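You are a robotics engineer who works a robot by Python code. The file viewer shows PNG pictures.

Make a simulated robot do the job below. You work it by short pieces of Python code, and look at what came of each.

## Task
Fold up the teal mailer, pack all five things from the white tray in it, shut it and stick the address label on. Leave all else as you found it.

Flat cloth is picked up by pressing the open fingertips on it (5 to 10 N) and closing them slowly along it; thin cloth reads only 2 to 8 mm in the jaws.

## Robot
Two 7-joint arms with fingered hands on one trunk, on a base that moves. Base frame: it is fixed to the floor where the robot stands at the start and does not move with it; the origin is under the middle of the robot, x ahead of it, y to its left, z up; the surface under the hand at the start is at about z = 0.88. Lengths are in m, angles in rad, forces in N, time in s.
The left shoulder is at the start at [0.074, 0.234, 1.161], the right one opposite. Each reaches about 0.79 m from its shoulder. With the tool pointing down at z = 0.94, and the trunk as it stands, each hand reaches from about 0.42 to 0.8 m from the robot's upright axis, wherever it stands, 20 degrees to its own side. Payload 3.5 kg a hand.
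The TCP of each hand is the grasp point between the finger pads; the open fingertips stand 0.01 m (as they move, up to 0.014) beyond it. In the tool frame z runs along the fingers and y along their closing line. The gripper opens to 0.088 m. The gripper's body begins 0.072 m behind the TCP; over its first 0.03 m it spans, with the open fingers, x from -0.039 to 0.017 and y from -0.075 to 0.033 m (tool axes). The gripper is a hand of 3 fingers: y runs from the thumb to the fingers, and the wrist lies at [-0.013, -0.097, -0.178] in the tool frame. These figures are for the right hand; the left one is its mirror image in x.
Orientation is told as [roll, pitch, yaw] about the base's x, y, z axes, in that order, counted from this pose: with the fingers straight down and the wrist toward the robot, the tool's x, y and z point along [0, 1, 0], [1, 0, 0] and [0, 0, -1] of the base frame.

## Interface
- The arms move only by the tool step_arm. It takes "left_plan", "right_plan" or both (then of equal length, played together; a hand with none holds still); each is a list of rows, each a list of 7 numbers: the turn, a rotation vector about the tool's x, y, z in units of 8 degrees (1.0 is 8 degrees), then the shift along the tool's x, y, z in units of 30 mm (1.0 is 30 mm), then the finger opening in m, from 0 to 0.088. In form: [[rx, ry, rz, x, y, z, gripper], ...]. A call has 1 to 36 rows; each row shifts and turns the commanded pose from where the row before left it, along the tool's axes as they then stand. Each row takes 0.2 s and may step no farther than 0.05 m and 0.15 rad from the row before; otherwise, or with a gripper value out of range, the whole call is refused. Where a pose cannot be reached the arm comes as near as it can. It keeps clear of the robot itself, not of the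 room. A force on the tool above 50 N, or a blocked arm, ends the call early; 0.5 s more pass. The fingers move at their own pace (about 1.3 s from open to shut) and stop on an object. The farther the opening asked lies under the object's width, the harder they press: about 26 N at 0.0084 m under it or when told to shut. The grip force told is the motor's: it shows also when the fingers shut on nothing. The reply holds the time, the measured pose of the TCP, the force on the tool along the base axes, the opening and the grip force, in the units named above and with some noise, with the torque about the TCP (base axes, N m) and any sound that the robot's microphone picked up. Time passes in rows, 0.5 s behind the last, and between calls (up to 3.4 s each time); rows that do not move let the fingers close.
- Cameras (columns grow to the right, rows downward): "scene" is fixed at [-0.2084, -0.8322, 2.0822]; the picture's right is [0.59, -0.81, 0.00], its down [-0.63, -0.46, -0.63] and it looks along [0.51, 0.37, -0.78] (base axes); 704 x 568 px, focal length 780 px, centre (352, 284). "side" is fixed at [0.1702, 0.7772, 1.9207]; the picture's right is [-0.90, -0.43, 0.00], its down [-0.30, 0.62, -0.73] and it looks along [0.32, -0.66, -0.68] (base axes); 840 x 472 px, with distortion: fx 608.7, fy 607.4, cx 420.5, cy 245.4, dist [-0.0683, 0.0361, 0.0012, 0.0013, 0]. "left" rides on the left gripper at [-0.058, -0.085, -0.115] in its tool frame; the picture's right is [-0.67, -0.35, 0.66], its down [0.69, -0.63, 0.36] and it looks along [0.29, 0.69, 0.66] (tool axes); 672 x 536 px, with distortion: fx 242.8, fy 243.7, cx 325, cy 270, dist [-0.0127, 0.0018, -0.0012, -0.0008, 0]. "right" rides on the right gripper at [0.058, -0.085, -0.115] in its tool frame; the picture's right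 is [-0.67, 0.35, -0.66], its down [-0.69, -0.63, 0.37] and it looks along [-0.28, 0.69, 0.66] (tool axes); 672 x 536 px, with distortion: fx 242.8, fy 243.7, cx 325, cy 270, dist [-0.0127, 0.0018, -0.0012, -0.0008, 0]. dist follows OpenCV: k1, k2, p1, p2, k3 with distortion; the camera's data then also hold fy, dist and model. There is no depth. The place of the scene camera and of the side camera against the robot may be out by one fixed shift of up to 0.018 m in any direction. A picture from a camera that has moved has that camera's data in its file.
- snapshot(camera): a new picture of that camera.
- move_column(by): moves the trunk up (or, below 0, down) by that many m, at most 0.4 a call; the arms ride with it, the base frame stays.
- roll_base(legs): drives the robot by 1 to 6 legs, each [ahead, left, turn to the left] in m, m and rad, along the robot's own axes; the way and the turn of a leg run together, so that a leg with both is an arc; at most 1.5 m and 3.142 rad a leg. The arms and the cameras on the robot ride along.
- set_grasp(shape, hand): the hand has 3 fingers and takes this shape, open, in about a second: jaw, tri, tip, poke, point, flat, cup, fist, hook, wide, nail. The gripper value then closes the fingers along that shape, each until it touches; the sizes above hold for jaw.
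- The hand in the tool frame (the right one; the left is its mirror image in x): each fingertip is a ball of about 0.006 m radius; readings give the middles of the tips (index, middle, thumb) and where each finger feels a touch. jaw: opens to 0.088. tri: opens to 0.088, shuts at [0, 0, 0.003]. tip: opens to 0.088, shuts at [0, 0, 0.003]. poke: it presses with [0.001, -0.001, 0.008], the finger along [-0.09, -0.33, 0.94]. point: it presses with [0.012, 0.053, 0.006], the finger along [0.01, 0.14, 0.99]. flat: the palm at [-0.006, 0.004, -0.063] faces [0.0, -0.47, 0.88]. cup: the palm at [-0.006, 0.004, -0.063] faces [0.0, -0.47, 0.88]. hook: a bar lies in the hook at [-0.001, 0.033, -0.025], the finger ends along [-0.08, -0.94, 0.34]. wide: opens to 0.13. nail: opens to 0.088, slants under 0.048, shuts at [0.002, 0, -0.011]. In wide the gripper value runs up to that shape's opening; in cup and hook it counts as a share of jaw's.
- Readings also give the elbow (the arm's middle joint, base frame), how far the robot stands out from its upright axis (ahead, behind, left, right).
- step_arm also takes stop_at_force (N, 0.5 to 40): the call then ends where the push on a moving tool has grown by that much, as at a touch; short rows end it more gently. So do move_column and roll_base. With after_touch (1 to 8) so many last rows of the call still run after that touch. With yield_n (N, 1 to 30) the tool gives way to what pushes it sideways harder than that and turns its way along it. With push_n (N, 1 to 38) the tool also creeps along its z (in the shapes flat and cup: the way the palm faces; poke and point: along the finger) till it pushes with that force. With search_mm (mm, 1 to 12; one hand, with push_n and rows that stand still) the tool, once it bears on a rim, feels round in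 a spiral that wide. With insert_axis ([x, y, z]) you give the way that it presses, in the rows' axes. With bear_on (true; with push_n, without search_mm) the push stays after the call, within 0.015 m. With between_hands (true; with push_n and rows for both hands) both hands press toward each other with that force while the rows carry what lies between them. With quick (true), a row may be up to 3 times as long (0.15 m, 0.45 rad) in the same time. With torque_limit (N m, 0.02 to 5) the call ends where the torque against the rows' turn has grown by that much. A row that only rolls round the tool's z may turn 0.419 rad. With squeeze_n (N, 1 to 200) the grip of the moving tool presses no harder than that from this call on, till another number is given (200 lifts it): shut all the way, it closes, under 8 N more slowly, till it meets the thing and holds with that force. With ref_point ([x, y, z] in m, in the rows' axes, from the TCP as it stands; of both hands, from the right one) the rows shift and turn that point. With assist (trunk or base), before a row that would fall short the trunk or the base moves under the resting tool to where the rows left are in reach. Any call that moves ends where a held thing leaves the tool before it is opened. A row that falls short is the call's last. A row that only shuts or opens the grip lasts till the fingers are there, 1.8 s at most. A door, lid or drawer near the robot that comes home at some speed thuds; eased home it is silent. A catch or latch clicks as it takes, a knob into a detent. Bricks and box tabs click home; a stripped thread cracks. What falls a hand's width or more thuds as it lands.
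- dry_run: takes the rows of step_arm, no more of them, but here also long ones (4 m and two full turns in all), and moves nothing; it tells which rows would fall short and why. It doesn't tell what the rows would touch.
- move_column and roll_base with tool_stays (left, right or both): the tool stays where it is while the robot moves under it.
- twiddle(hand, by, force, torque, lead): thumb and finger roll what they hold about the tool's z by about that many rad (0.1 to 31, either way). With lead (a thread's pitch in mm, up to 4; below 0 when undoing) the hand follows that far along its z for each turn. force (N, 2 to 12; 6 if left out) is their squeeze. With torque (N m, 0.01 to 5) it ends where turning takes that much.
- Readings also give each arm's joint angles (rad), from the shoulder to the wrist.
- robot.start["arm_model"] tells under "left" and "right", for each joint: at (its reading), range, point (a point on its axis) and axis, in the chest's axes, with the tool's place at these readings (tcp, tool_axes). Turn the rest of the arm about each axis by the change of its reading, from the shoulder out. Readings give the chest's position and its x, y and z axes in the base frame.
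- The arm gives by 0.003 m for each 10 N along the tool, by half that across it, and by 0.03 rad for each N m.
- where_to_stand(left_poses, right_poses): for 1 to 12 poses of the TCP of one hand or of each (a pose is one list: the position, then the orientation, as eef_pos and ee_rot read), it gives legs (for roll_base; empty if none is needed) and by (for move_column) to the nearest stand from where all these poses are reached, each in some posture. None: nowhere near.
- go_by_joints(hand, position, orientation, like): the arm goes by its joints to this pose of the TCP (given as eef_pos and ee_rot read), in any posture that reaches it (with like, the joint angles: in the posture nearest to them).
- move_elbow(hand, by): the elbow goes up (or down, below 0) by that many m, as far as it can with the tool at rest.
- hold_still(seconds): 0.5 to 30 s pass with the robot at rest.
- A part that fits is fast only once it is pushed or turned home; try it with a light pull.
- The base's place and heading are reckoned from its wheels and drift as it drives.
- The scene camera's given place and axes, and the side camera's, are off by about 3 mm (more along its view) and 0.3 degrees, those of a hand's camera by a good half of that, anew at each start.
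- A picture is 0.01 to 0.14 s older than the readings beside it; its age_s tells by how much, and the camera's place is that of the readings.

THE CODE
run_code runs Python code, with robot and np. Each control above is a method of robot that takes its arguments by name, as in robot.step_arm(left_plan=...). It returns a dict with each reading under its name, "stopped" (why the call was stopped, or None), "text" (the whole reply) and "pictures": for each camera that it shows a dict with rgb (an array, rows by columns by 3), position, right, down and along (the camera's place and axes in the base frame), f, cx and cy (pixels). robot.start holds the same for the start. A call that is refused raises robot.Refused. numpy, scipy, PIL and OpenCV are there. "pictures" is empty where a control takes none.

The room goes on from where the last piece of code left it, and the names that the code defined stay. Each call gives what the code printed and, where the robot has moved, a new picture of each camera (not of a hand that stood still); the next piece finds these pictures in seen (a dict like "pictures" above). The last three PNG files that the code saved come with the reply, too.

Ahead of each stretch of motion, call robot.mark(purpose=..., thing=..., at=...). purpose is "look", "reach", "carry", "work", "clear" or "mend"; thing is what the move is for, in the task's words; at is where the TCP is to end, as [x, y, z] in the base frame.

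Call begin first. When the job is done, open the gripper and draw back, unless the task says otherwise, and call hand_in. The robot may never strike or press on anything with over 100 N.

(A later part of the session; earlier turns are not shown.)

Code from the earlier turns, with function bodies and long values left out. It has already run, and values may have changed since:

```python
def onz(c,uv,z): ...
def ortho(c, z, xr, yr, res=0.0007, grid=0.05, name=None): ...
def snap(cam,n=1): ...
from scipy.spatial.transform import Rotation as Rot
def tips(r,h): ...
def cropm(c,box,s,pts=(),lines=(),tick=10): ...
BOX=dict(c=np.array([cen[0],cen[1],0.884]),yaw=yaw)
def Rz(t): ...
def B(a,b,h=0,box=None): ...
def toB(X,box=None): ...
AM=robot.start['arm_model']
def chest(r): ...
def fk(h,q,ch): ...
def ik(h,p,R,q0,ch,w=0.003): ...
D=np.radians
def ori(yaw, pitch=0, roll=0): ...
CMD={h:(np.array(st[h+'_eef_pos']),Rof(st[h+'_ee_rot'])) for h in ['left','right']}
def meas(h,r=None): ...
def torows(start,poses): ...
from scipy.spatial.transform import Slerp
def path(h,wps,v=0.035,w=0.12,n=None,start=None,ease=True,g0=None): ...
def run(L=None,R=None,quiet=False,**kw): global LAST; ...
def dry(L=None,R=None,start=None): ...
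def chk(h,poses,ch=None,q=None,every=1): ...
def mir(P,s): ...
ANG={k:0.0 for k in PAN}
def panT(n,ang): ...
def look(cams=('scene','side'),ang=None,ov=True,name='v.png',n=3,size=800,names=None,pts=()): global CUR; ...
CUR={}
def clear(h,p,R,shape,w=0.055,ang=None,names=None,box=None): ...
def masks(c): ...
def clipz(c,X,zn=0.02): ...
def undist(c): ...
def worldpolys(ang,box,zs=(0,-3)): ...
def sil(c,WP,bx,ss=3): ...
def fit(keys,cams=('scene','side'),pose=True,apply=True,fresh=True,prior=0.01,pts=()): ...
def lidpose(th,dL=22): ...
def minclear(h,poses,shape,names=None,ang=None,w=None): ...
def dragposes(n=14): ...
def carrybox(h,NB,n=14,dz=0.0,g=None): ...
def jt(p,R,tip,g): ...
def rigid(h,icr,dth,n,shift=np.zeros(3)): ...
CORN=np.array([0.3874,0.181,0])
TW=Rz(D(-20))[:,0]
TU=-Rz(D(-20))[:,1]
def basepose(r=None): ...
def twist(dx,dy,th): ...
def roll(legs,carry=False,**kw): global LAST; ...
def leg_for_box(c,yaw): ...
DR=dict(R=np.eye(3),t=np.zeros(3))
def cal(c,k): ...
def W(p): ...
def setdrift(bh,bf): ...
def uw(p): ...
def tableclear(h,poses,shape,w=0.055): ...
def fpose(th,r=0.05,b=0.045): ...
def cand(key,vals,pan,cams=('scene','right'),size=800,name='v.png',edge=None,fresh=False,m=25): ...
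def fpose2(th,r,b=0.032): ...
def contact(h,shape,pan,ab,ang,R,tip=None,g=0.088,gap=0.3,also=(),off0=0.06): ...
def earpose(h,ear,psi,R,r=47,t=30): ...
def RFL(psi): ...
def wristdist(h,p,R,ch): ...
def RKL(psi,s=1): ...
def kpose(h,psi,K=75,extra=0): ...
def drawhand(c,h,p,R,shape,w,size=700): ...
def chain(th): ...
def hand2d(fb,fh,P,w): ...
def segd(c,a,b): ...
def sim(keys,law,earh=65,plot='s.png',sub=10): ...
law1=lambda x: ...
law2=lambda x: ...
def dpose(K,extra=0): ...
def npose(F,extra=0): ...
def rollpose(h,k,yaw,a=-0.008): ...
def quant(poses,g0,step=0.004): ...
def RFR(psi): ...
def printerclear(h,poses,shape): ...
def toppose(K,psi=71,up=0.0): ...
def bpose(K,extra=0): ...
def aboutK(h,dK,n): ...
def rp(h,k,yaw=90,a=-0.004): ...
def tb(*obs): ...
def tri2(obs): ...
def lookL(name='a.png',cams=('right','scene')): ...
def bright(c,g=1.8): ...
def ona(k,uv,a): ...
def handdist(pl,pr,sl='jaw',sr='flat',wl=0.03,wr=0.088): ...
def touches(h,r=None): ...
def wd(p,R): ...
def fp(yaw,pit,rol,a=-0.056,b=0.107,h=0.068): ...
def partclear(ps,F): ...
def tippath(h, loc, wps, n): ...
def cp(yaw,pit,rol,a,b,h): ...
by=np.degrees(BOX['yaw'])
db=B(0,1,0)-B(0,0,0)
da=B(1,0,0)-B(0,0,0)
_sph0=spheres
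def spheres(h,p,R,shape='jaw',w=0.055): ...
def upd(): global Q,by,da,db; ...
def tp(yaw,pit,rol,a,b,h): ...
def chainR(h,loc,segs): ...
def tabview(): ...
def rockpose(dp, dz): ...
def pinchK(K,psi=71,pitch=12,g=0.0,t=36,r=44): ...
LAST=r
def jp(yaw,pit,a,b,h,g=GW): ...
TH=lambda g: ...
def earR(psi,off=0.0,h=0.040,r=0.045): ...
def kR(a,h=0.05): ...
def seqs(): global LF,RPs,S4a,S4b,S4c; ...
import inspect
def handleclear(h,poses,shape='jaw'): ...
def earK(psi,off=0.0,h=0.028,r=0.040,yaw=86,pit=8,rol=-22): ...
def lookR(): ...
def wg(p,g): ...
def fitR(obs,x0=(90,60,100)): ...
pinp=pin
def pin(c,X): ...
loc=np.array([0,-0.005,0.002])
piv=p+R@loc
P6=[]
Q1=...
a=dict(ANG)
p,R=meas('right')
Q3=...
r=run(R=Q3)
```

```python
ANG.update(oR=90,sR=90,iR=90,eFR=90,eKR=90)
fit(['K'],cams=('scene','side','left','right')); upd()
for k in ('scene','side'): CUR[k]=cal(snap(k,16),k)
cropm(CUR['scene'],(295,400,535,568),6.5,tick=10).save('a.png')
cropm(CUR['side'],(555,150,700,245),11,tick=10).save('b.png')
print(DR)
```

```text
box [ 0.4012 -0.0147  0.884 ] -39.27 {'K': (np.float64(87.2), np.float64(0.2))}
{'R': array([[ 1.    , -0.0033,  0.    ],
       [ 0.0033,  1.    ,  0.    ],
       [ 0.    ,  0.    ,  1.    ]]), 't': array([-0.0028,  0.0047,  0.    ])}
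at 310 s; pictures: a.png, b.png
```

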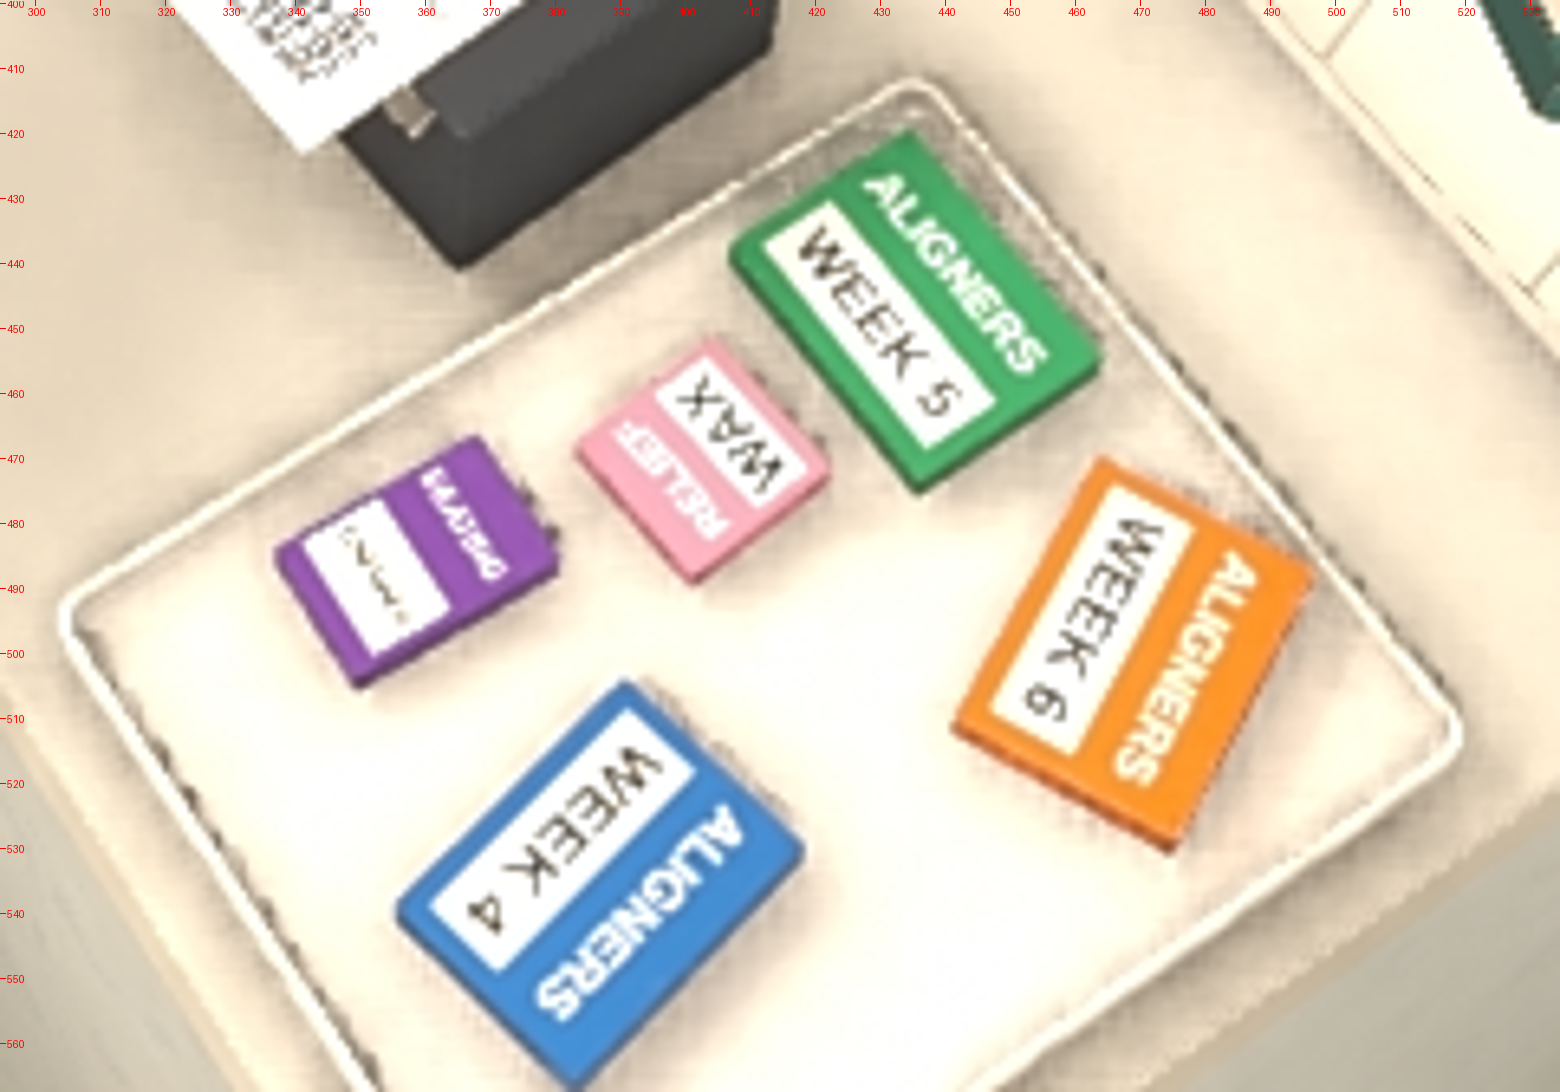

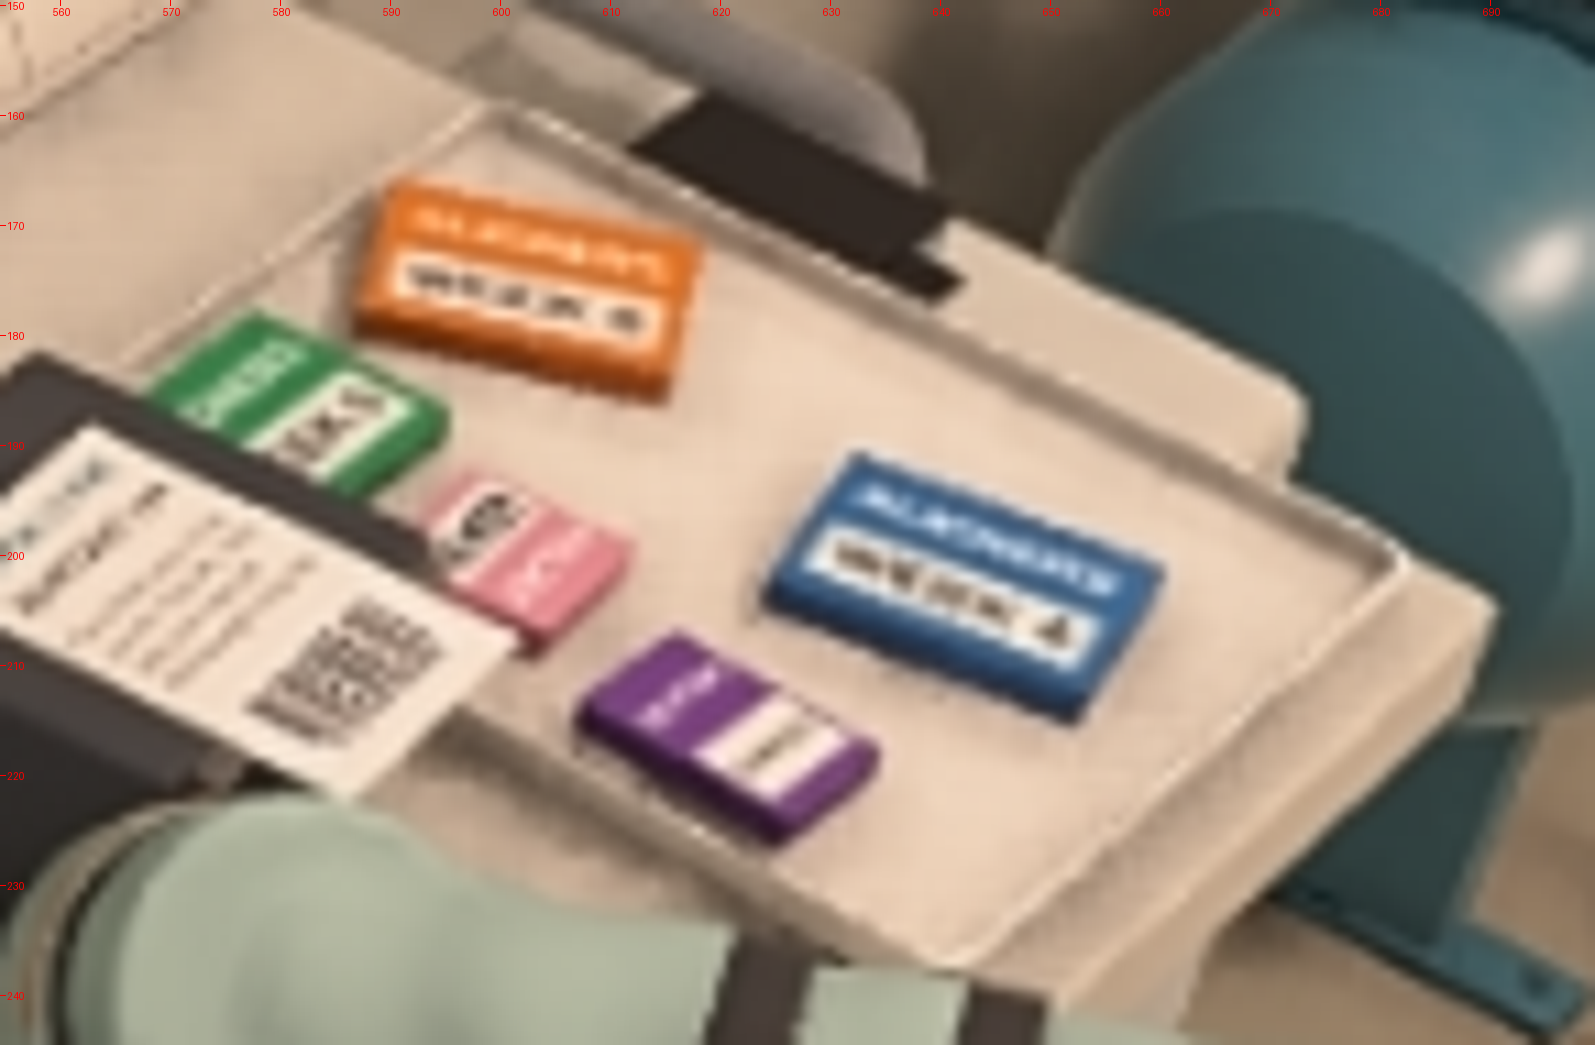

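```python
sc=lambda x,y:(295+x/6.5-0.5,400+y/6.5-0.5); sd_=lambda x,y:(555+x/11-0.5,150+y/11-0.5)
SC={'green':[(908,130),(1102,352),(918,482),(728,250)],'pink':[(712,336),(832,464),(694,574),(573,443)],'purple':[(477,433),(560,557),(358,677),(274,550)],'orange':[(1102,455),(1315,573),(1172,842),(950,722)],'blue':[(626,678),(805,846),(574,1085),(395,908)]}
SD={'green':[None,(253,308),(450,402),None],'pink':[None,(478,466),(635,542),(538,632)],'purple':[(575,700),(677,630),(880,748),(778,818)],'orange':[(352,303),(392,177),(705,237),(670,368)],'blue':[(762,576),(856,451),(1167,568),(1080,692)]}
ITEM={}
for n in SC:
    zs=[]
    for s_,d_ in zip(SC[n],SD[n]):
        if d_ is None: continue
        p,e=tri2([('scene',sc(*s_)),('side',sd_(*d_))]); zs.append(p[2]); print(n,p,e)
    z=np.mean(zs); C=np.array([onz(CUR['scene'],sc(*s_),z) for s_ in SC[n]])
    e1=(C[1]-C[0]+C[2]-C[3])/2; e2=(C[3]-C[0]+C[2]-C[1])/2
    if np.linalg.norm(e1)<np.linalg.norm(e2): e1,e2=e2,e1
    yawS=(np.degrees(np.arctan2(e2[1],e2[0]))+90)%180-90
    ITEM[n]=dict(c=C.mean(0),L=np.linalg.norm(e1),Wd=np.linalg.norm(e2),yaw=yawS,C=C)
    print('  ->',n,C.mean(0),uw(C.mean(0)),'L %.4f W %.4f short-axis yaw %.1f'%(ITEM[n]['L'],ITEM[n]['Wd'],yawS))
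for nm,s_,d_ in [('rim BR',(1460,735),(490,103)),('rim FL',(63,618),(948,962))]:
    p,e=tri2([('scene',sc(*s_)),('side',sd_(*d_))]); print(nm,p,uw(p),e)
zr=p[2]
TRAY=np.array([onz(CUR['scene'],sc(*x),zr) for x in [(50,610),(915,70),(1475,738)]]); TRAY=np.vstack([TRAY,TRAY[0]+TRAY[2]-TRAY[1]]); print(TRAY,[uw(x) for x in TRAY])
```

```text
green [ 0.3729 -0.6355  0.8973] [array([-0.1,  0.2]), array([-0.1, -0.1])]
green [ 0.317  -0.6173  0.8977] [array([ 0.3, -0.4]), array([0.3, 0.2])]
  -> green [ 0.3569 -0.5898  0.8975] [0.74   0.2378] L 0.0771 W 0.0595 short-axis yaw -18.0
pink [ 0.3067 -0.5972  0.897 ] [array([-0.5,  0.5]), array([-0.4, -0.3])]
pink [ 0.2641 -0.5857  0.8956] [array([-0.1,  0.1]), array([-0.1, -0.1])]
pink [ 0.2764 -0.5419  0.8943] [array([ 0.3, -0.4]), array([0.3, 0.2])]
  -> pink [ 0.2918 -0.5697  0.8956] [0.7431 0.1697] L 0.0459 W 0.0448 short-axis yaw 75.8
purple [ 0.2635 -0.521   0.8945] [array([-0.,  0.]), array([-0., -0.])]
purple [ 0.2478 -0.5567  0.8956] [array([-0.3,  0.3]), array([-0.2, -0.2])]
purple [ 0.1945 -0.5349  0.8947] [array([-0.1,  0.1]), array([-0.1, -0.1])]
purple [ 0.2098 -0.499   0.8943] [array([ 0.4, -0.4]), array([0.3, 0.2])]
  -> purple [ 0.2289 -0.5279  0.8948] [0.7251 0.0963] L 0.0586 W 0.0385 short-axis yaw 68.2
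orange [ 0.3503 -0.6498  0.896 ] [array([ 0.1, -0.1]), array([0.1, 0.1])]
orange [ 0.3545 -0.7079  0.8962] [array([ 0.2, -0.2]), array([0.1, 0.1])]
orange [ 0.2749 -0.7145  0.8983] [array([ 0.2, -0.2]), array([0.1, 0.1])]
orange [ 0.2702 -0.6565  0.8968] [array([ 0.5, -0.5]), array([0.4, 0.3])]
  -> orange [ 0.3119 -0.6821  0.8968] [0.8421 0.2267] L 0.0799 W 0.0582 short-axis yaw -84.9
blue [ 0.233  -0.5872  0.8946] [array([ 0., -0.]), array([0., 0.])]
blue [ 0.2227 -0.645   0.8963] [array([-0.2,  0.2]), array([-0.1, -0.1])]
blue [ 0.1448 -0.633   0.8956] [array([-0.2,  0.2]), array([-0.2, -0.1])]
blue [ 0.1546 -0.5757  0.8952] [array([ 0.2, -0.2]), array([0.1, 0.1])]
  -> blue [ 0.1889 -0.6103  0.8954] [0.8162 0.0866] L 0.0792 W 0.0581 short-axis yaw 81.1
rim BR [ 0.3401 -0.7562  0.8938] [0.9022 0.2783] [array([ 0.1, -0.1]), array([0.1, 0. ])]
rim FL [ 0.1649 -0.4678  0.8931] [0.6902 0.0158] [array([ 0.1, -0.1]), array([0., 0.])]
[[ 0.1645 -0.4639  0.8931]
 [ 0.4155 -0.5534  0.8931]
 [ 0.3417 -0.7594  0.8931]
 [ 0.0907 -0.6699  0.8931]] [array([0.6868, 0.0141]), array([0.6859, 0.2805]), array([0.9047, 0.2809]), array([0.9056, 0.0145])]
at 310 s; pictures: none, as the robot has not moved
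```

```python
print(LAST['text'])
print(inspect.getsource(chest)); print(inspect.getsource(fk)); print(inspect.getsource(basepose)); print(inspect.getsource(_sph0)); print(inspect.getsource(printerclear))
print(AM['right']['range'],AM['left']['range'])
im=ortho(CUR['scene'],0.895,(0.08,0.46),(-0.78,-0.38),res=0.0004,grid=0.02,name='a.png')
```

```text
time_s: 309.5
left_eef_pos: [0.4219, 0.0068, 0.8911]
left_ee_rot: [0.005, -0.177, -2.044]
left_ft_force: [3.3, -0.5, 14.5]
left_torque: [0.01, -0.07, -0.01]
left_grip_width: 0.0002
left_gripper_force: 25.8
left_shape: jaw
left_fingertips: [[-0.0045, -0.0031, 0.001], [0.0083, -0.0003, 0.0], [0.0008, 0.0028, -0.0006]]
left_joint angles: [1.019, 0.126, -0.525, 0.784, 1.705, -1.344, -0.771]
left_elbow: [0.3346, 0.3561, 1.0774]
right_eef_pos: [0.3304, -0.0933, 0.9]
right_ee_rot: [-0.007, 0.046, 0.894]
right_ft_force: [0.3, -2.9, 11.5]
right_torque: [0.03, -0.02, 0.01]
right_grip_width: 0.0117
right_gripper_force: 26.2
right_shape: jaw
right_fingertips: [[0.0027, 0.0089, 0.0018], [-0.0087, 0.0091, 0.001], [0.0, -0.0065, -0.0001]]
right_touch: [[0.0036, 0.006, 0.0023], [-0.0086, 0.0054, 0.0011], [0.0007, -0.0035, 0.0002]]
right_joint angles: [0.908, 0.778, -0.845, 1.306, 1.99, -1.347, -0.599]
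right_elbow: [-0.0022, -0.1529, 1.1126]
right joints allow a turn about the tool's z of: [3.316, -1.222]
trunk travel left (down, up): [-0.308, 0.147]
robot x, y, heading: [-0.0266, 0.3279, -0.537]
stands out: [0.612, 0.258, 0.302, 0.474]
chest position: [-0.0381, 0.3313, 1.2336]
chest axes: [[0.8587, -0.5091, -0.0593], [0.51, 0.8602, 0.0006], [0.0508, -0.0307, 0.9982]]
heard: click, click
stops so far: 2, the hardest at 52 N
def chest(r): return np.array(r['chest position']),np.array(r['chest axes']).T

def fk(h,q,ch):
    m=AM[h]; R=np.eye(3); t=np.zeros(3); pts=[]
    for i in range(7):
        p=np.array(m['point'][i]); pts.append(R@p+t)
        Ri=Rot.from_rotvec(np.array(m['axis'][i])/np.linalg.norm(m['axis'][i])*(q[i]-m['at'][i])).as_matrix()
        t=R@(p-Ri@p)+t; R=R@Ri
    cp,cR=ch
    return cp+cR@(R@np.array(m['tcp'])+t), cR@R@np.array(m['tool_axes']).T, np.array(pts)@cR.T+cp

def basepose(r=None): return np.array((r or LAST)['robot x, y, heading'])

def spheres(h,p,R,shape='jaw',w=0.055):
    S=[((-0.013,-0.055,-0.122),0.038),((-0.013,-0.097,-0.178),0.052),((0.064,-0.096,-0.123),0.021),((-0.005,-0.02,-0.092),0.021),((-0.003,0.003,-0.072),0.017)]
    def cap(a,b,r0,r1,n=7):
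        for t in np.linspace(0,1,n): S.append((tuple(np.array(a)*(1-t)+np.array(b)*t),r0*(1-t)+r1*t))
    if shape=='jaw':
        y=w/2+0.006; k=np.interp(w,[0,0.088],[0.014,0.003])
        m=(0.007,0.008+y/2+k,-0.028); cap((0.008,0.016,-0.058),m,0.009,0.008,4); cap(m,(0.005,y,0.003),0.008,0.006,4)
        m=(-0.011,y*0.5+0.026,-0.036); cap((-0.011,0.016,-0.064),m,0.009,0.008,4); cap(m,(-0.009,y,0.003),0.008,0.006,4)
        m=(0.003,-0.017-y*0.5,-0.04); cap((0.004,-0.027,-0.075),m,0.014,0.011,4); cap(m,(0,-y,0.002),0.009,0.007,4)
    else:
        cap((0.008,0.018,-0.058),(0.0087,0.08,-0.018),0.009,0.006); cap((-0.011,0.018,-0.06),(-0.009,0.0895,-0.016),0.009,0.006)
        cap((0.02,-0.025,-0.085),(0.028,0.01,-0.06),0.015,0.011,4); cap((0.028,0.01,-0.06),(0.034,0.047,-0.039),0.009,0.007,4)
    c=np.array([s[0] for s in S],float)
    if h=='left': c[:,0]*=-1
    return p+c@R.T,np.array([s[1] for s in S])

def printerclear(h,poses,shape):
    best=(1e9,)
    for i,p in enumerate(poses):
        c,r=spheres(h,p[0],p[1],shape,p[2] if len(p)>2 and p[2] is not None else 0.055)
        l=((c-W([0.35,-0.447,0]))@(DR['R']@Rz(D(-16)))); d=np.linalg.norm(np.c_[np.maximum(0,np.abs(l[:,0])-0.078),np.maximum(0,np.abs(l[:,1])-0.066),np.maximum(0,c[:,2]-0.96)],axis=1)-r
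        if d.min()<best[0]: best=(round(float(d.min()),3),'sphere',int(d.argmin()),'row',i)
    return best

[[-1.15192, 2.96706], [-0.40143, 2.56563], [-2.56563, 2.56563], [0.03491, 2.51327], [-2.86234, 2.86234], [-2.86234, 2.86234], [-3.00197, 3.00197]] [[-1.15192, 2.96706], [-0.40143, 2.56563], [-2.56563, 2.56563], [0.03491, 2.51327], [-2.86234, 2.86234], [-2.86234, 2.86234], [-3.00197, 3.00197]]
at 310 s; pictures: a.png
```

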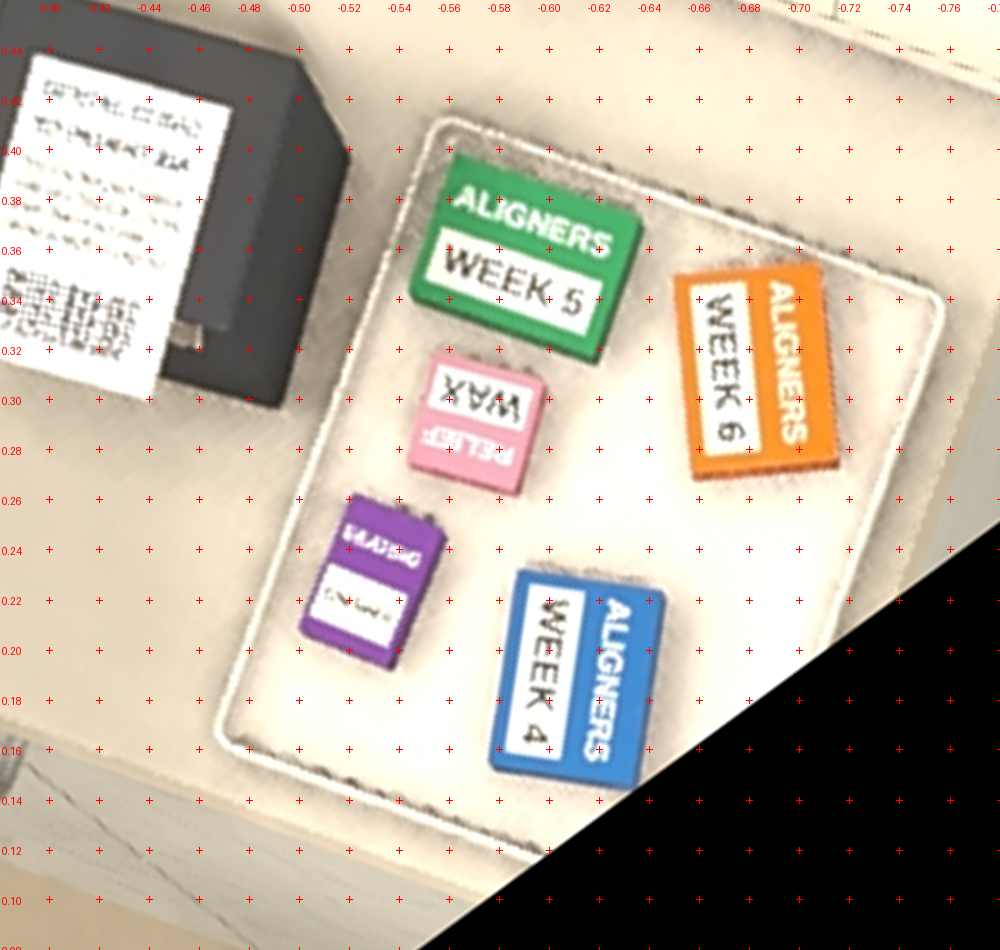

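```python
def TB(u,d,z=0.0):
    p=CORN+u*TU+d*TW; p=np.array(p,float); p[2]=z; return W(p)
tyaw=lambda: -20+np.degrees(np.arctan2(DR['R'][1,0],DR['R'][0,0]))
print(CORN,TU,TW,uw(TB(0.33,0.15,0.884)),tyaw())
def flapP(h,th,bx=None,w=None,r=0.042,al=0.192,off=0.0,rol=60,yw=0,K=None):
    # thumb on the outer face of a dust flap folded by th; fingers behind the lid
    bx=bx or BOX; s=1 if h=='left' else -1; a=dict(ANG); 
    if K: a['K']=K
    M=panT('lid',a); t=D(th)
    loc=np.array([al,s*(0.0965+r*np.cos(t)+(0.0078+off)*np.sin(t)),-0.0015+r*np.sin(t)-(0.0078+off)*np.cos(t)])
    P=(M@np.r_[loc,1])[:3]
    if w is None: w=0.050
    R=ori(np.degrees(bx['yaw'])+s*yw,0,-s*rol)
    return (B(*P,box=bx)-R@np.array([0,-w/2-0.006,0.002]),R,w)
def keyposes(bx):
    y=np.degrees(bx['yaw']); Bb=lambda *v:B(*v,box=bx); K={}
    it=lambda n,yw:(np.r_[ITEM[n]['c'][:2],0.894],ori(yw),0.088)
    K['packR']=[(Bb(0,-0.104,0.09),ori(y+90,5),0.03),(Bb(0,-0.104,0.02),ori(y+90,5),0.03),(TB(0.6,0.1,1.05),ori(y+30),0.08),it('purple',-22),it('blue',-9),it('orange',5),it('green',-18),(TB(0.6,0.1,1.05),ori(y+10),0.08),(Bb(0,0.05,0.1),ori(y),0.08),(Bb(0,0.05,0.009),ori(y),0.08),(Bb(0,-0.06,0.009),ori(y),0.08)]
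    K['flapR']=[(Bb(0,-0.1,0.12),ori(y+10,0,20),0.05),(Bb(0.08,-0.19,0.13),ori(y,0,60),0.05)]+[flapP('right',t,bx) for t in (0,45,90,135)]+[flapP('right',178,bx,0.006)]
    K['tuckR']=[(Bb(0.08,-0.16,0.2),ori(y,0,50),0.05),(Bb(0.125,-0.04,0.245),ori(y,0,45),0.05),(Bb(0.065,-0.04,0.19),ori(y,-8,45),0.05),(Bb(-0.02,-0.04,0.15),ori(y,20,40),0.05),(Bb(-0.05,-0.03,0.095),ori(y,30,30),0.05),(Bb(-0.05,-0.03,0.068),ori(y,10,10),0.05)]
    K['L']=[(Bb(0,0.104,0.09),ori(y-90,5),0.03),(Bb(0,0.104,0.03),ori(y-90,5),0.03),(Bb(0.02,0.15,0.11),ori(y-45,0,-30),0.03),(Bb(0.08,0.19,0.13),ori(y,0,-60),0.05)]+[flapP('left',t,bx) for t in (22,90,135)]+[flapP('left',178,bx,0.006)]
    return K
def tostand(ps,ub,db_,hd):
    b=basepose(); pb=TB(ub,db_); Qr=Rz(b[2]-D(hd)); return [(np.r_[b[:2],0]+Qr@(p[0]-pb),Qr@p[1],p[2]) for p in ps]
def dense(ps,k=2):
    out=[ps[0]]
    for a,b in zip(ps[:-1],ps[1:]):
        Sl=Slerp([0,1],Rot.from_matrix([a[1],b[1]]))
        out+=[(a[0]+(b[0]-a[0])*i/k,Sl(i/k).as_matrix(),b[2]) for i in range(1,k+1)]
    return out
def dq(h,ps):
    r=robot.dry_run(**{h+'_plan':torows(CMD[h],ps)}); return r['text'].split('\n'+h+' fingertips')[0][:420]
bx=dict(c=TB(0.33,0.15,0.884),yaw=D(tyaw()))
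K=keyposes(bx)
for st in [(0.35,-0.36,-20),(0.33,-0.39,-25)]:
    print('== stand',st)
    for n,ps in K.items():
        h='left' if n=='L' else 'right'; ps=tostand(ps,*st)
        print(n,dq(h,dense(ps)))
        if st[0]==0.35: 
            q=np.array(LAST[h+'_joint angles'])
            for i,p in enumerate(dense(ps,4)):
                q,e,er=ik(h,p[0],p[1],q,chest(LAST))
                if i%4==0: print('    ',i//4,round(e,3),q.round(2))
```

```text
[0.3874 0.181  0.    ] [-0.342  -0.9397 -0.    ] [ 0.9397 -0.342  -0.    ] [0.33 0.15] -19.812000636181928
== stand (0.35, -0.36, -20)
packR right hand would fall short: row 17, 18, 19, 20 (row 17: the arm would meet the other arm; short by 0.054 m and 0.017 rad; another posture of the arm reaches the last pose; with assist the robot looks for a place from which the rows are in reach)
     0 0.0 [ 1.03  0.69 -0.84  1.37  2.11 -1.4  -0.53]
     1 0.0 [ 0.94  0.6  -0.85  1.24  2.03 -1.33 -0.69]
     2 0.0 [ 0.81  1.34 -0.69  2.07  1.6  -1.22  0.74]
     3 0.0 [ 0.38  1.28 -0.66  1.89  0.98 -1.    1.15]
     4 0.0 [ 0.33  1.45 -0.69  1.65  1.5  -0.59  0.27]
     5 0.0 [ 0.87  0.92 -0.59  0.58  1.98 -1.11 -0.64]
     6 0.0 [ 0.79  0.98 -0.79  1.19  1.28 -0.92  0.57]
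     7 0.0 [ 0.87  1.31 -0.74  2.16  1.42 -1.43  1.3 ]
     8 0.0 [ 1.28  0.24 -1.13  1.45  1.16 -1.85  1.94]
     9 0.0 [ 1.18  0.18 -1.25  1.3   0.95 -1.6   1.89]
     10 0.0 [ 1.08  0.52 -1.24  1.61  0.95 -1.57  1.85]
flapR every row is in reach
     0 0.0 [ 0.76  0.6  -0.55  1.84  1.21 -1.57  1.31]
     1 0.0 [ 0.61  0.54 -0.13  1.4   1.65 -1.12  0.75]
     2 0.0 [ 0.73  0.42 -0.18  1.21  1.56 -1.04  0.69]
     3 0.0 [ 0.63  0.44 -0.2   1.4   1.5  -1.05  0.82]
     4 0.0 [ 0.6   0.41 -0.23  1.51  1.39 -1.03  0.93]
     5 0.0 [ 0.64  0.35 -0.27  1.47  1.31 -1.01  0.96]
     6 0.0 [ 0.66  0.32 -0.28  1.44  1.27 -0.99  0.97]
tuckR every row is in reach
     0 0.0 [ 0.88  0.88 -0.6   1.56  1.61 -0.92  1.12]
     1 0.0 [ 1.22  0.61 -0.74  1.31  1.43 -1.05  1.35]
     2 0.0 [ 1.08  0.67 -0.77  1.5   1.5  -1.07  1.36]
     3 0.0 [ 0.66  0.55 -0.75  2.1   0.48 -1.37  1.99]
     4 0.0 [ 0.54  0.45 -0.94  2.08  0.06 -1.48  2.06]
     5 0.0 [ 0.69  0.36 -0.86  1.96  0.65 -1.85  1.79]
L every row is in reach
     0 0.0 [ 0.88  0.64 -0.54  1.37  2.05 -1.68 -0.48]
     1 0.0 [ 0.81  0.57 -0.54  1.27  1.96 -1.61 -0.63]
     2 0.0 [ 0.87  0.77 -0.54  1.28  2.12 -1.51  0.2 ]
     3 0.0 [ 0.64  0.8  -0.37  1.35  1.95 -0.91  0.59]
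     4 0.0 [ 0.72  0.7  -0.44  1.29  1.84 -0.84  0.63]
     5 0.0 [ 0.66  0.73 -0.5   1.5   1.64 -0.75  0.85]
     6 0.0 [ 0.7   0.67 -0.54  1.48  1.54 -0.73  0.93]
     7 0.0 [ 0.72  0.63 -0.56  1.46  1.49 -0.72  0.96]
== stand (0.33, -0.39, -25)
packR right hand would fall short: row 11, 12, 17, 18, 19, 20, 21 (row 11: the arm is stretched; short by 0.033 m and 0.052 rad; another posture of the arm reaches the last pose; with assist the robot looks for a place from which the rows are in reach)
flapR every row is in reach
tuckR every row is in reach
L every row is in reach
at 310 s; pictures: scene, side
```

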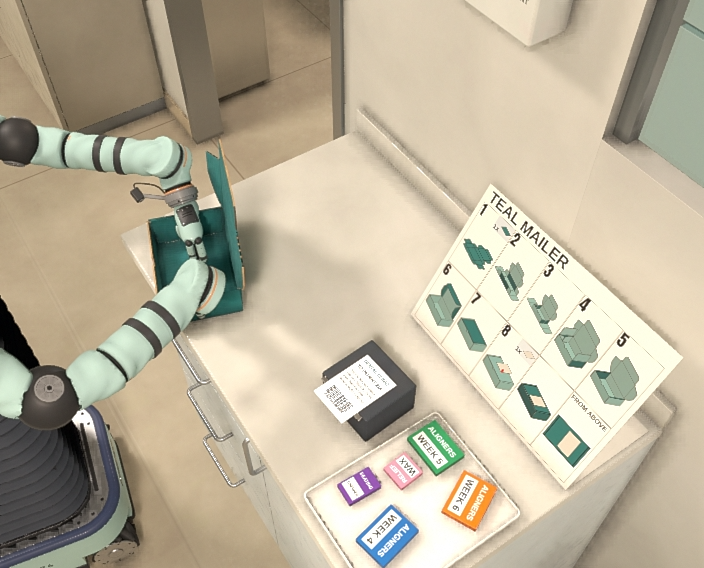

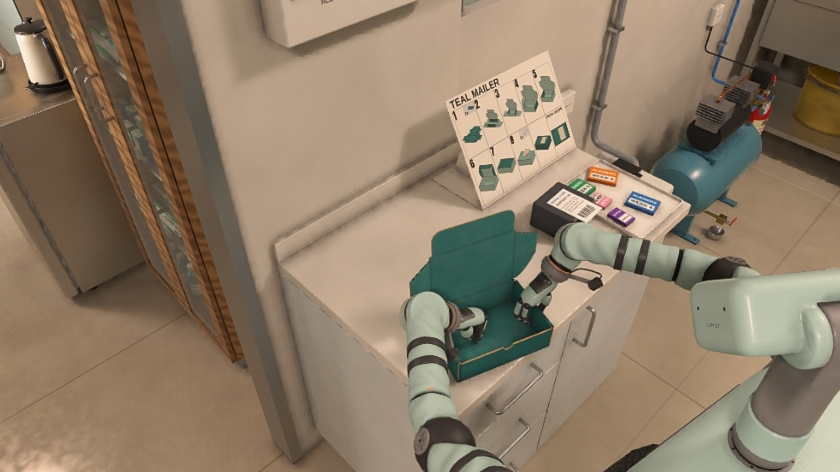

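```python
def keyposes2(bx):
    K=keyposes(bx); y=np.degrees(bx['yaw']); Bb=lambda *v:B(*v,box=bx)
    K['packR']=K['packR'][:8]
    K['L2']=[(Bb(-0.03,0.104,0.04),ori(y-90,5),0.03),(Bb(0.0,0.12,0.2),ori(y-40,0,-30),0.03),(Bb(0.08,0.14,0.27),ori(y,0,-45),0.05),(Bb(0.125,0.04,0.245),ori(y,0,-45),0.05),(Bb(0.065,0.04,0.19),ori(y,-8,-45),0.05),(Bb(-0.02,0.04,0.15),ori(y,20,-40),0.05),(Bb(-0.05,0.03,0.095),ori(y,30,-30),0.05),(Bb(-0.05,0.03,0.068),ori(y,10,-10),0.05)]
    del K['tuckR']; return K
for (u,d,yw) in [(0.36,0.185,0),(0.365,0.18,-8)]:
    ride=dict(c=TB(u,d,0.884),yaw=D(tyaw()+yw))
    dx,dy,th,rp_=leg_for_box(ride['c'],ride['yaw']); hd=np.degrees(basepose()[2]+th); st=(*uw(rp_),hd)
    print('== ride',u,d,yw,'leg',np.round([dx,dy,th],3),'stand',np.round(st,3))
    K=keyposes2(ride)
    for n,ps in K.items():
        h='left' if n[0]=='L' else 'right'; ps=tostand(ps,*st)
        q=np.array(LAST[h+'_joint angles']); out=[]
        for i,p in enumerate(dense(ps,4)):
            q,e,er=ik(h,p[0],p[1],q,chest(LAST))
            if i%4==0: out.append((round(float(e),3),round(float(q[3]),2),round(float(q[5]),2)))
        print(n,dq(h,dense(ps))[:200],out)
```

```text
== ride 0.36 0.185 0 leg [ 0.138 -0.339  0.34 ] stand [  0.365  -0.363 -11.312]
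packR every row is in reach [(0.0, 1.36, -1.4), (0.0, 1.23, -1.33), (0.0, 2.19, -1.09), (0.0, 2.01, -0.93), (0.0, 1.78, -0.3), (0.0, 0.92, -0.96), (0.0, 1.39, -0.87), (0.0, 2.28, -1.37)]
flapR every row is in reach [(0.0, 1.84, -1.49), (0.0, 1.35, -1.1), (0.0, 1.17, -1.03), (0.0, 1.37, -1.02), (0.0, 1.49, -0.99), (0.0, 1.46, -0.97), (0.0, 1.43, -0.95)]
L every row is in reach [(0.0, 0.82, -1.76), (0.0, 0.64, -1.66), (0.0, 0.67, -1.65), (0.0, 0.86, -1.06), (0.0, 0.72, -0.99), (0.0, 1.07, -0.88), (0.0, 1.02, -0.84), (0.0, 0.98, -0.81)]
L2 every row is in reach [(0.0, 0.99, -1.68), (0.0, 1.11, -1.6), (0.0, 1.15, -1.21), (0.0, 0.73, -1.05), (0.0, 1.05, -1.14), (0.0, 1.84, -1.18), (0.0, 1.88, -1.2), (0.0, 1.73, -1.63)]
== ride 0.365 0.18 -8 leg [ 0.124 -0.269  0.2  ] stand [  0.294  -0.363 -19.312]
packR right hand would fall short: row 11 (row 11: the arm is stretched; short by 0.017 m and 0.035 rad; another posture of the arm reaches the last pose; with assist the robot looks for a place from which  [(0.0, 1.36, -1.4), (0.0, 1.23, -1.33), (0.0, 2.04, -1.13), (0.0, 1.77, -0.82), (0.0, 1.45, -0.65), (0.012, 0.2, -1.15), (0.03, 0.07, -1.01), (0.13, 0.07, -1.98)]
flapR every row is in reach [(0.0, 1.84, -1.49), (0.0, 1.35, -1.1), (0.0, 1.17, -1.03), (0.0, 1.37, -1.02), (0.0, 1.49, -0.99), (0.0, 1.46, -0.97), (0.0, 1.43, -0.95)]
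L every row is in reach [(0.0, 0.82, -1.76), (0.0, 0.64, -1.66), (0.0, 0.67, -1.65), (0.0, 0.86, -1.06), (0.0, 0.72, -0.99), (0.0, 1.07, -0.88), (0.0, 1.02, -0.84), (0.0, 0.98, -0.81)]
L2 every row is in reach [(0.0, 0.99, -1.68), (0.0, 1.11, -1.6), (0.0, 1.15, -1.21), (0.0, 0.73, -1.05), (0.0, 1.05, -1.14), (0.0, 1.84, -1.18), (0.0, 1.88, -1.2), (0.0, 1.73, -1.63)]
at 310 s; pictures: scene, side
```

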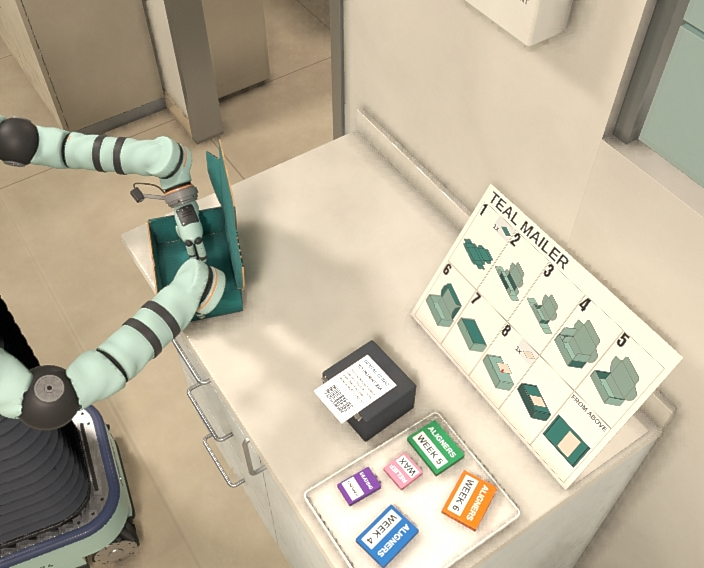

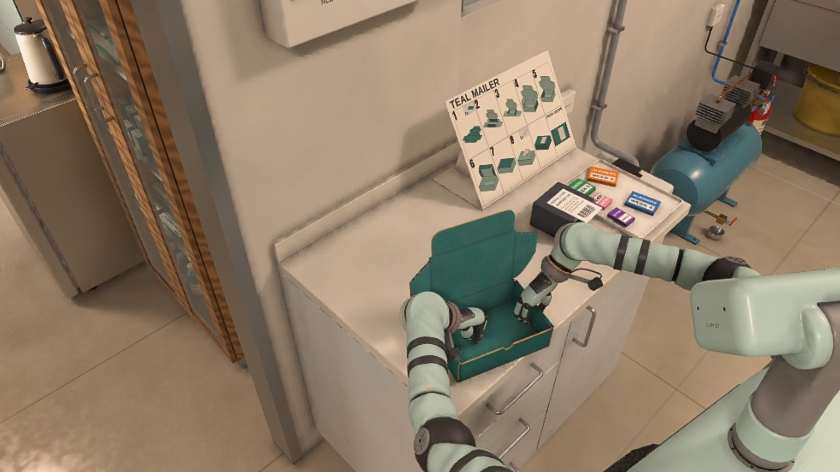

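```python
fit(['K','lid','dL','dR','tuck'],cams=('scene','side','left','right'),apply=False)
fit(['K','dL'],cams=('scene','side','left','right')); upd()
def flapP(h,th,w=None,r=0.040,al=0.192,off=0.0,rol=70,yw=0,bx=None):
    bx=bx or BOX; s=1 if h=='left' else -1; M=panT('lid',ANG); t=D(th)
    n_=r*np.sin(t)-(0.0078+off)*np.cos(t)
    P=(M@np.array([al,s*(0.0965+r*np.cos(t)+(0.0078+off)*np.sin(t)),-0.0015+n_,1]))[:3]
    if w is None: w=0.050 if th<=95 else max(0.0,min(0.050,n_+0.0080-0.012+np.interp(th,[95,115],[0.010,0.0])))
    R=ori(np.degrees(bx['yaw'])+s*yw,0,-s*rol)
    return (B(*P,box=bx)-R@np.array([0,-w/2-0.006,0.002]),R,w)
f0=flapP('left',ANG['dL'],off=0.014)
Rh=CMD['left'][1]
LA=path('left',[(B(0.0,0.034,0.040),Rh,0.0),(B(-0.022,0.075,0.100),ori(by-66,6,-10),0.0),(B(-0.015,0.165,0.120),ori(by-34,2,-40),0.03),(B(0.06,0.195,0.125),ori(by-8,0,-64),0.05),(f0[0]+0.035*db,f0[1],0.05),f0],v=0.028,w=0.125)
LA=quant(LA,0.0)
holdR=(CMD['right'][0],CMD['right'][1],0.011)
for i,p in enumerate(LA): print(i,(toB(p[0])*1000).round(1),round(p[2],3),handdist(p,holdR,'jaw','jaw',p[2],0.011)[0],{k:v for k,v in clear('left',p[0],p[1],'jaw',p[2]).items() if v[0]<15})
TH_=[22,35,50,65,80,95,110,125,140,153,165,176]
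for t in TH_:
    a=dict(ANG); a['dL']=t; p=flapP('left',t); print(t,(toB(p[0])*1000).round(1),round(p[2],4),handdist(p,holdR,'jaw','jaw',p[2],0.011)[0],{k:v for k,v in clear('left',p[0],p[1],'jaw',p[2],ang=a).items() if v[0]<10})
d=dry(L=LA+[flapP('left',t) for t in TH_])
```

```text
box [ 0.4013 -0.0145  0.884 ] -39.42 {'K': (np.float64(88.9), np.float64(0.8)), 'lid': (np.float64(-3.3), np.float64(1.5)), 'dL': (np.float64(22.6), np.float64(1.6)), 'dR': (np.float64(-1.4), np.float64(1.5)), 'tuck': (np.float64(6.0), np.float64(3.4))}
box [ 0.4012 -0.0147  0.884 ] -39.25 {'K': (np.float64(87.2), np.float64(0.2)), 'dL': (np.float64(21.5), np.float64(1.6))}
0 [ 2.3 29.   9.2] 0.0 64.1 {'base': (-0.8, 28)}
1 [ 1.1 31.7 29. ] 0.0 68.8 {}
2 [-2.6 38.8 53.7] 0.0 83.4 {}
3 [-11.3  53.8  79. ] 0.0 107.9 {}
4 [-20.1  70.5  97.1] 0.0 131.2 {}
5 [-24.9  84.3 103.8] 0.0 148.0 {}
6 [-28.1  99.9 108.5] 0.008 161.8 {}
7 [-29.6 116.4 112.2] 0.013 176.7 {}
8 [-29.  132.6 115.1] 0.018 191.2 {}
9 [-25.9 147.4 117.3] 0.022 204.2 {}
10 [-20.1 159.5 119.1] 0.027 215.0 {}
11 [-11.  168.  120.6] 0.032 223.2 {}
12 [  1.1 175.4 122. ] 0.032 232.7 {}
13 [ 15.7 182.3 123.3] 0.039 241.7 {}
14 [ 31.9 188.2 124.3] 0.039 252.3 {}
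15 [ 48.9 192.8 124.9] 0.047 263.1 {}
16 [ 67.3 195.3 124.6] 0.047 267.2 {}
17 [ 96.1 189.2 121.4] 0.047 263.5 {}
18 [115.8 174.5 119.8] 0.047 253.2 {}
19 [116.2 154.9 119.8] 0.047 235.6 {}
20 [113.4 143.6 119.8] 0.047 224.6 {'dL': (14.5, 28)}
22 [100.1 138.4 120.4] 0.05 215.7 {'dL': (-0.7, 28)}
35 [ 91.3 135.6 120.8] 0.05 211.1 {'dL': (-0.7, 28)}
50 [ 82.2 130.1 121.3] 0.05 204.1 {'dL': (-0.7, 28)}
65 [ 74.9 122.4 121.6] 0.05 195.8 {'dL': (-0.7, 28)}
80 [ 69.8 113.  121.9] 0.05 186.5 {'dL': (-0.7, 28)}
95 [ 67.4 102.7 122. ] 0.05 176.8 {'dL': (-0.7, 28)}
110 [ 62.  92. 122.] 0.0388 167.3 {'lid': (2.7, 12), 'dL': (-0.7, 28)}
125 [ 62.3  81.8 121.8] 0.0332 158.7 {'lid': (0.2, 12), 'dL': (-0.7, 28)}
140 [ 65.   72.8 121.6] 0.0277 151.7 {'lid': (0.2, 12), 'dL': (-0.7, 28)}
153 [ 68.3  66.3 121.3] 0.0211 147.6 {'lid': (0.3, 12), 'dL': (-0.7, 28)}
165 [ 71.9  61.8 120.9] 0.0139 145.8 {'lid': (0.3, 12), 'dL': (-0.7, 28)}
176 [ 75.6  59.  120.6] 0.0066 146.0 {'lid': (0.3, 12), 'dL': (-0.7, 28)}
left hand would fall short: row 19 (row 19: the arm is stretched; short by 0.013 m and 0.035 rad; another posture of the arm reaches the last pose; with assist the robot looks for a place from which the rows are in reach)
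left fingertips at the last pose, as now bent (base frame): [[0.493, -0.017, 1.009], [0.498, -0.014, 0.996], [0.5, -0.018, 1.004]]
at 310 s; pictures: scene, side
```

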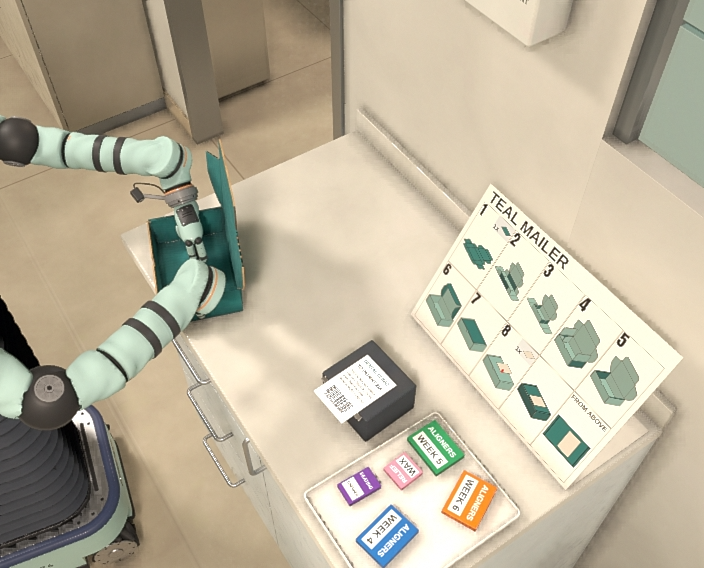

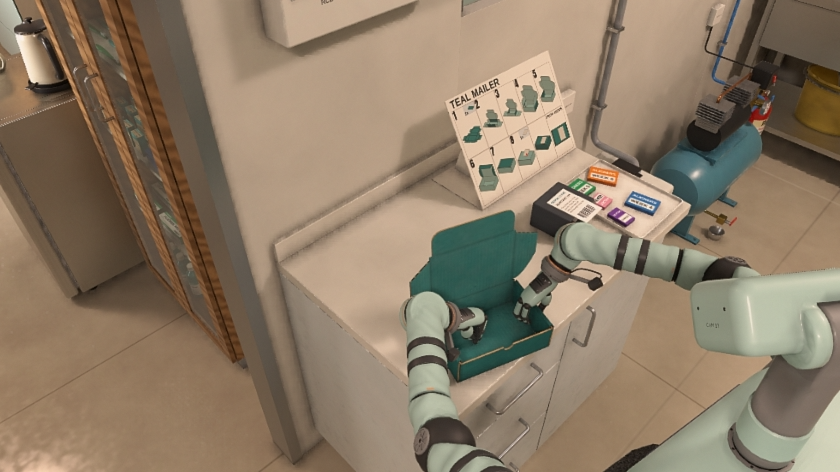

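```python
f0=flapP('left',ANG['dL'],off=0.012,w=0.036,yw=4)
LA=path('left',[(B(0.0,0.034,0.040),Rh,0.0),(B(-0.022,0.075,0.100),ori(by-62,6,-12),0.0),(B(-0.010,0.150,0.120),ori(by-28,2,-44),0.024),(B(0.045,0.173,0.123),ori(by-2,0,-66),0.036),(f0[0]+0.022*db-0.006*da,f0[1],0.036),f0],v=0.028,w=0.125)
LA=quant(LA,0.0); LA[-1]=wg(LA[-1],0.036); LA[-2]=wg(LA[-2],0.036); LA[-3]=wg(LA[-3],0.036)
for i,p in enumerate(LA): print(i,(toB(p[0])*1000).round(1),round(p[2],3),{k:v for k,v in clear('left',p[0],p[1],'jaw',p[2]).items() if v[0]<20})
LB=[flapP('left',t,w=w,yw=y) for t,w,y in ((24,0.036,4),(37,0.036,4),(52,0.043,3),(67,0.050,2),(82,0.050,1),(97,0.050,0))]
d=dry(L=LA+LB)
q=chk('left',LA+LB,every=4)
```

```text
0 [ 2.3 29.   9.6] 0.0 {'base': (-0.4, 28), 'oL': (18.3, 0), 'sL': (18.2, 0), 'iL': (18.4, 0), 'dL': (16.9, 1)}
1 [ 1.  31.9 30.2] 0.0 {'dL': (19.8, 1)}
2 [-3.2 39.8 55.6] 0.0 {}
3 [-12.6  55.8  81. ] 0.0 {}
4 [-21.   72.2  98.2] 0.0 {}
5 [-24.4  84.3 104.3] 0.0 {}
6 [-26.   97.3 109. ] 0.007 {}
7 [-25.9 110.6 112.7] 0.007 {}
8 [-24.1 123.6 115.5] 0.014 {}
9 [-20.4 135.3 117.7] 0.014 {}
10 [-14.8 145.1 119.2] 0.022 {'dL': (18.4, 16)}
11 [ -7.1 152.2 120.4] 0.022 {'dL': (17.9, 16)}
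12 [  2.2 157.9 121.3] 0.027 {'dL': (18.8, 8)}
13 [ 13.  162.8 122.1] 0.027 {'dL': (15.8, 11)}
14 [ 25.6 167.3 122.7] 0.033 {'dL': (6.5, 12)}
15 [ 40.1 171.6 123. ] 0.033 {'dL': (9.9, 12)}
16 [ 62.7 175.2 122.1] 0.033 {}
17 [ 93.3 170.5 120. ] 0.036 {'dL': (15.5, 28)}
18 [103.2 155.4 119.9] 0.036 {'dL': (14.1, 28)}
19 [104.4 144.5 119.9] 0.036 {'dL': (11.3, 28)}
every row is in reach
left fingertips at the last pose, as now bent (base frame): [[0.514, 0.021, 1.01], [0.519, 0.024, 0.997], [0.521, 0.021, 1.005]]
0 err 0.000 0.00 [ 1.03  0.12 -0.52  0.76  1.71 -1.34 -0.78] elbow [0.337 0.354 1.082]
4 err 0.000 0.00 [ 1.01  0.35 -0.56  1.19  1.78 -1.51 -0.1 ] elbow [0.376 0.412 1.091]
8 err 0.000 0.00 [ 0.92  0.48 -0.48  1.23  1.92 -1.47  0.22] elbow [0.385 0.459 1.084]
12 err 0.000 0.00 [ 0.86  0.5  -0.39  1.15  1.97 -1.33  0.41] elbow [0.381 0.477 1.073]
16 err 0.000 0.00 [ 0.85  0.41 -0.27  0.95  1.95 -1.06  0.41] elbow [0.37  0.456 1.063]
20 err 0.000 0.00 [ 0.92  0.31 -0.28  0.82  1.9  -0.93  0.36] elbow [0.364 0.42  1.07 ]
24 err 0.000 0.00 [ 0.86  0.31 -0.33  0.97  1.86 -0.92  0.45] elbow [0.357 0.43  1.055]
25 err 0.000 0.00 [ 0.87  0.3  -0.34  0.97  1.85 -0.92  0.45] elbow [0.355 0.426 1.055]
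at 310 s; pictures: scene, side
```

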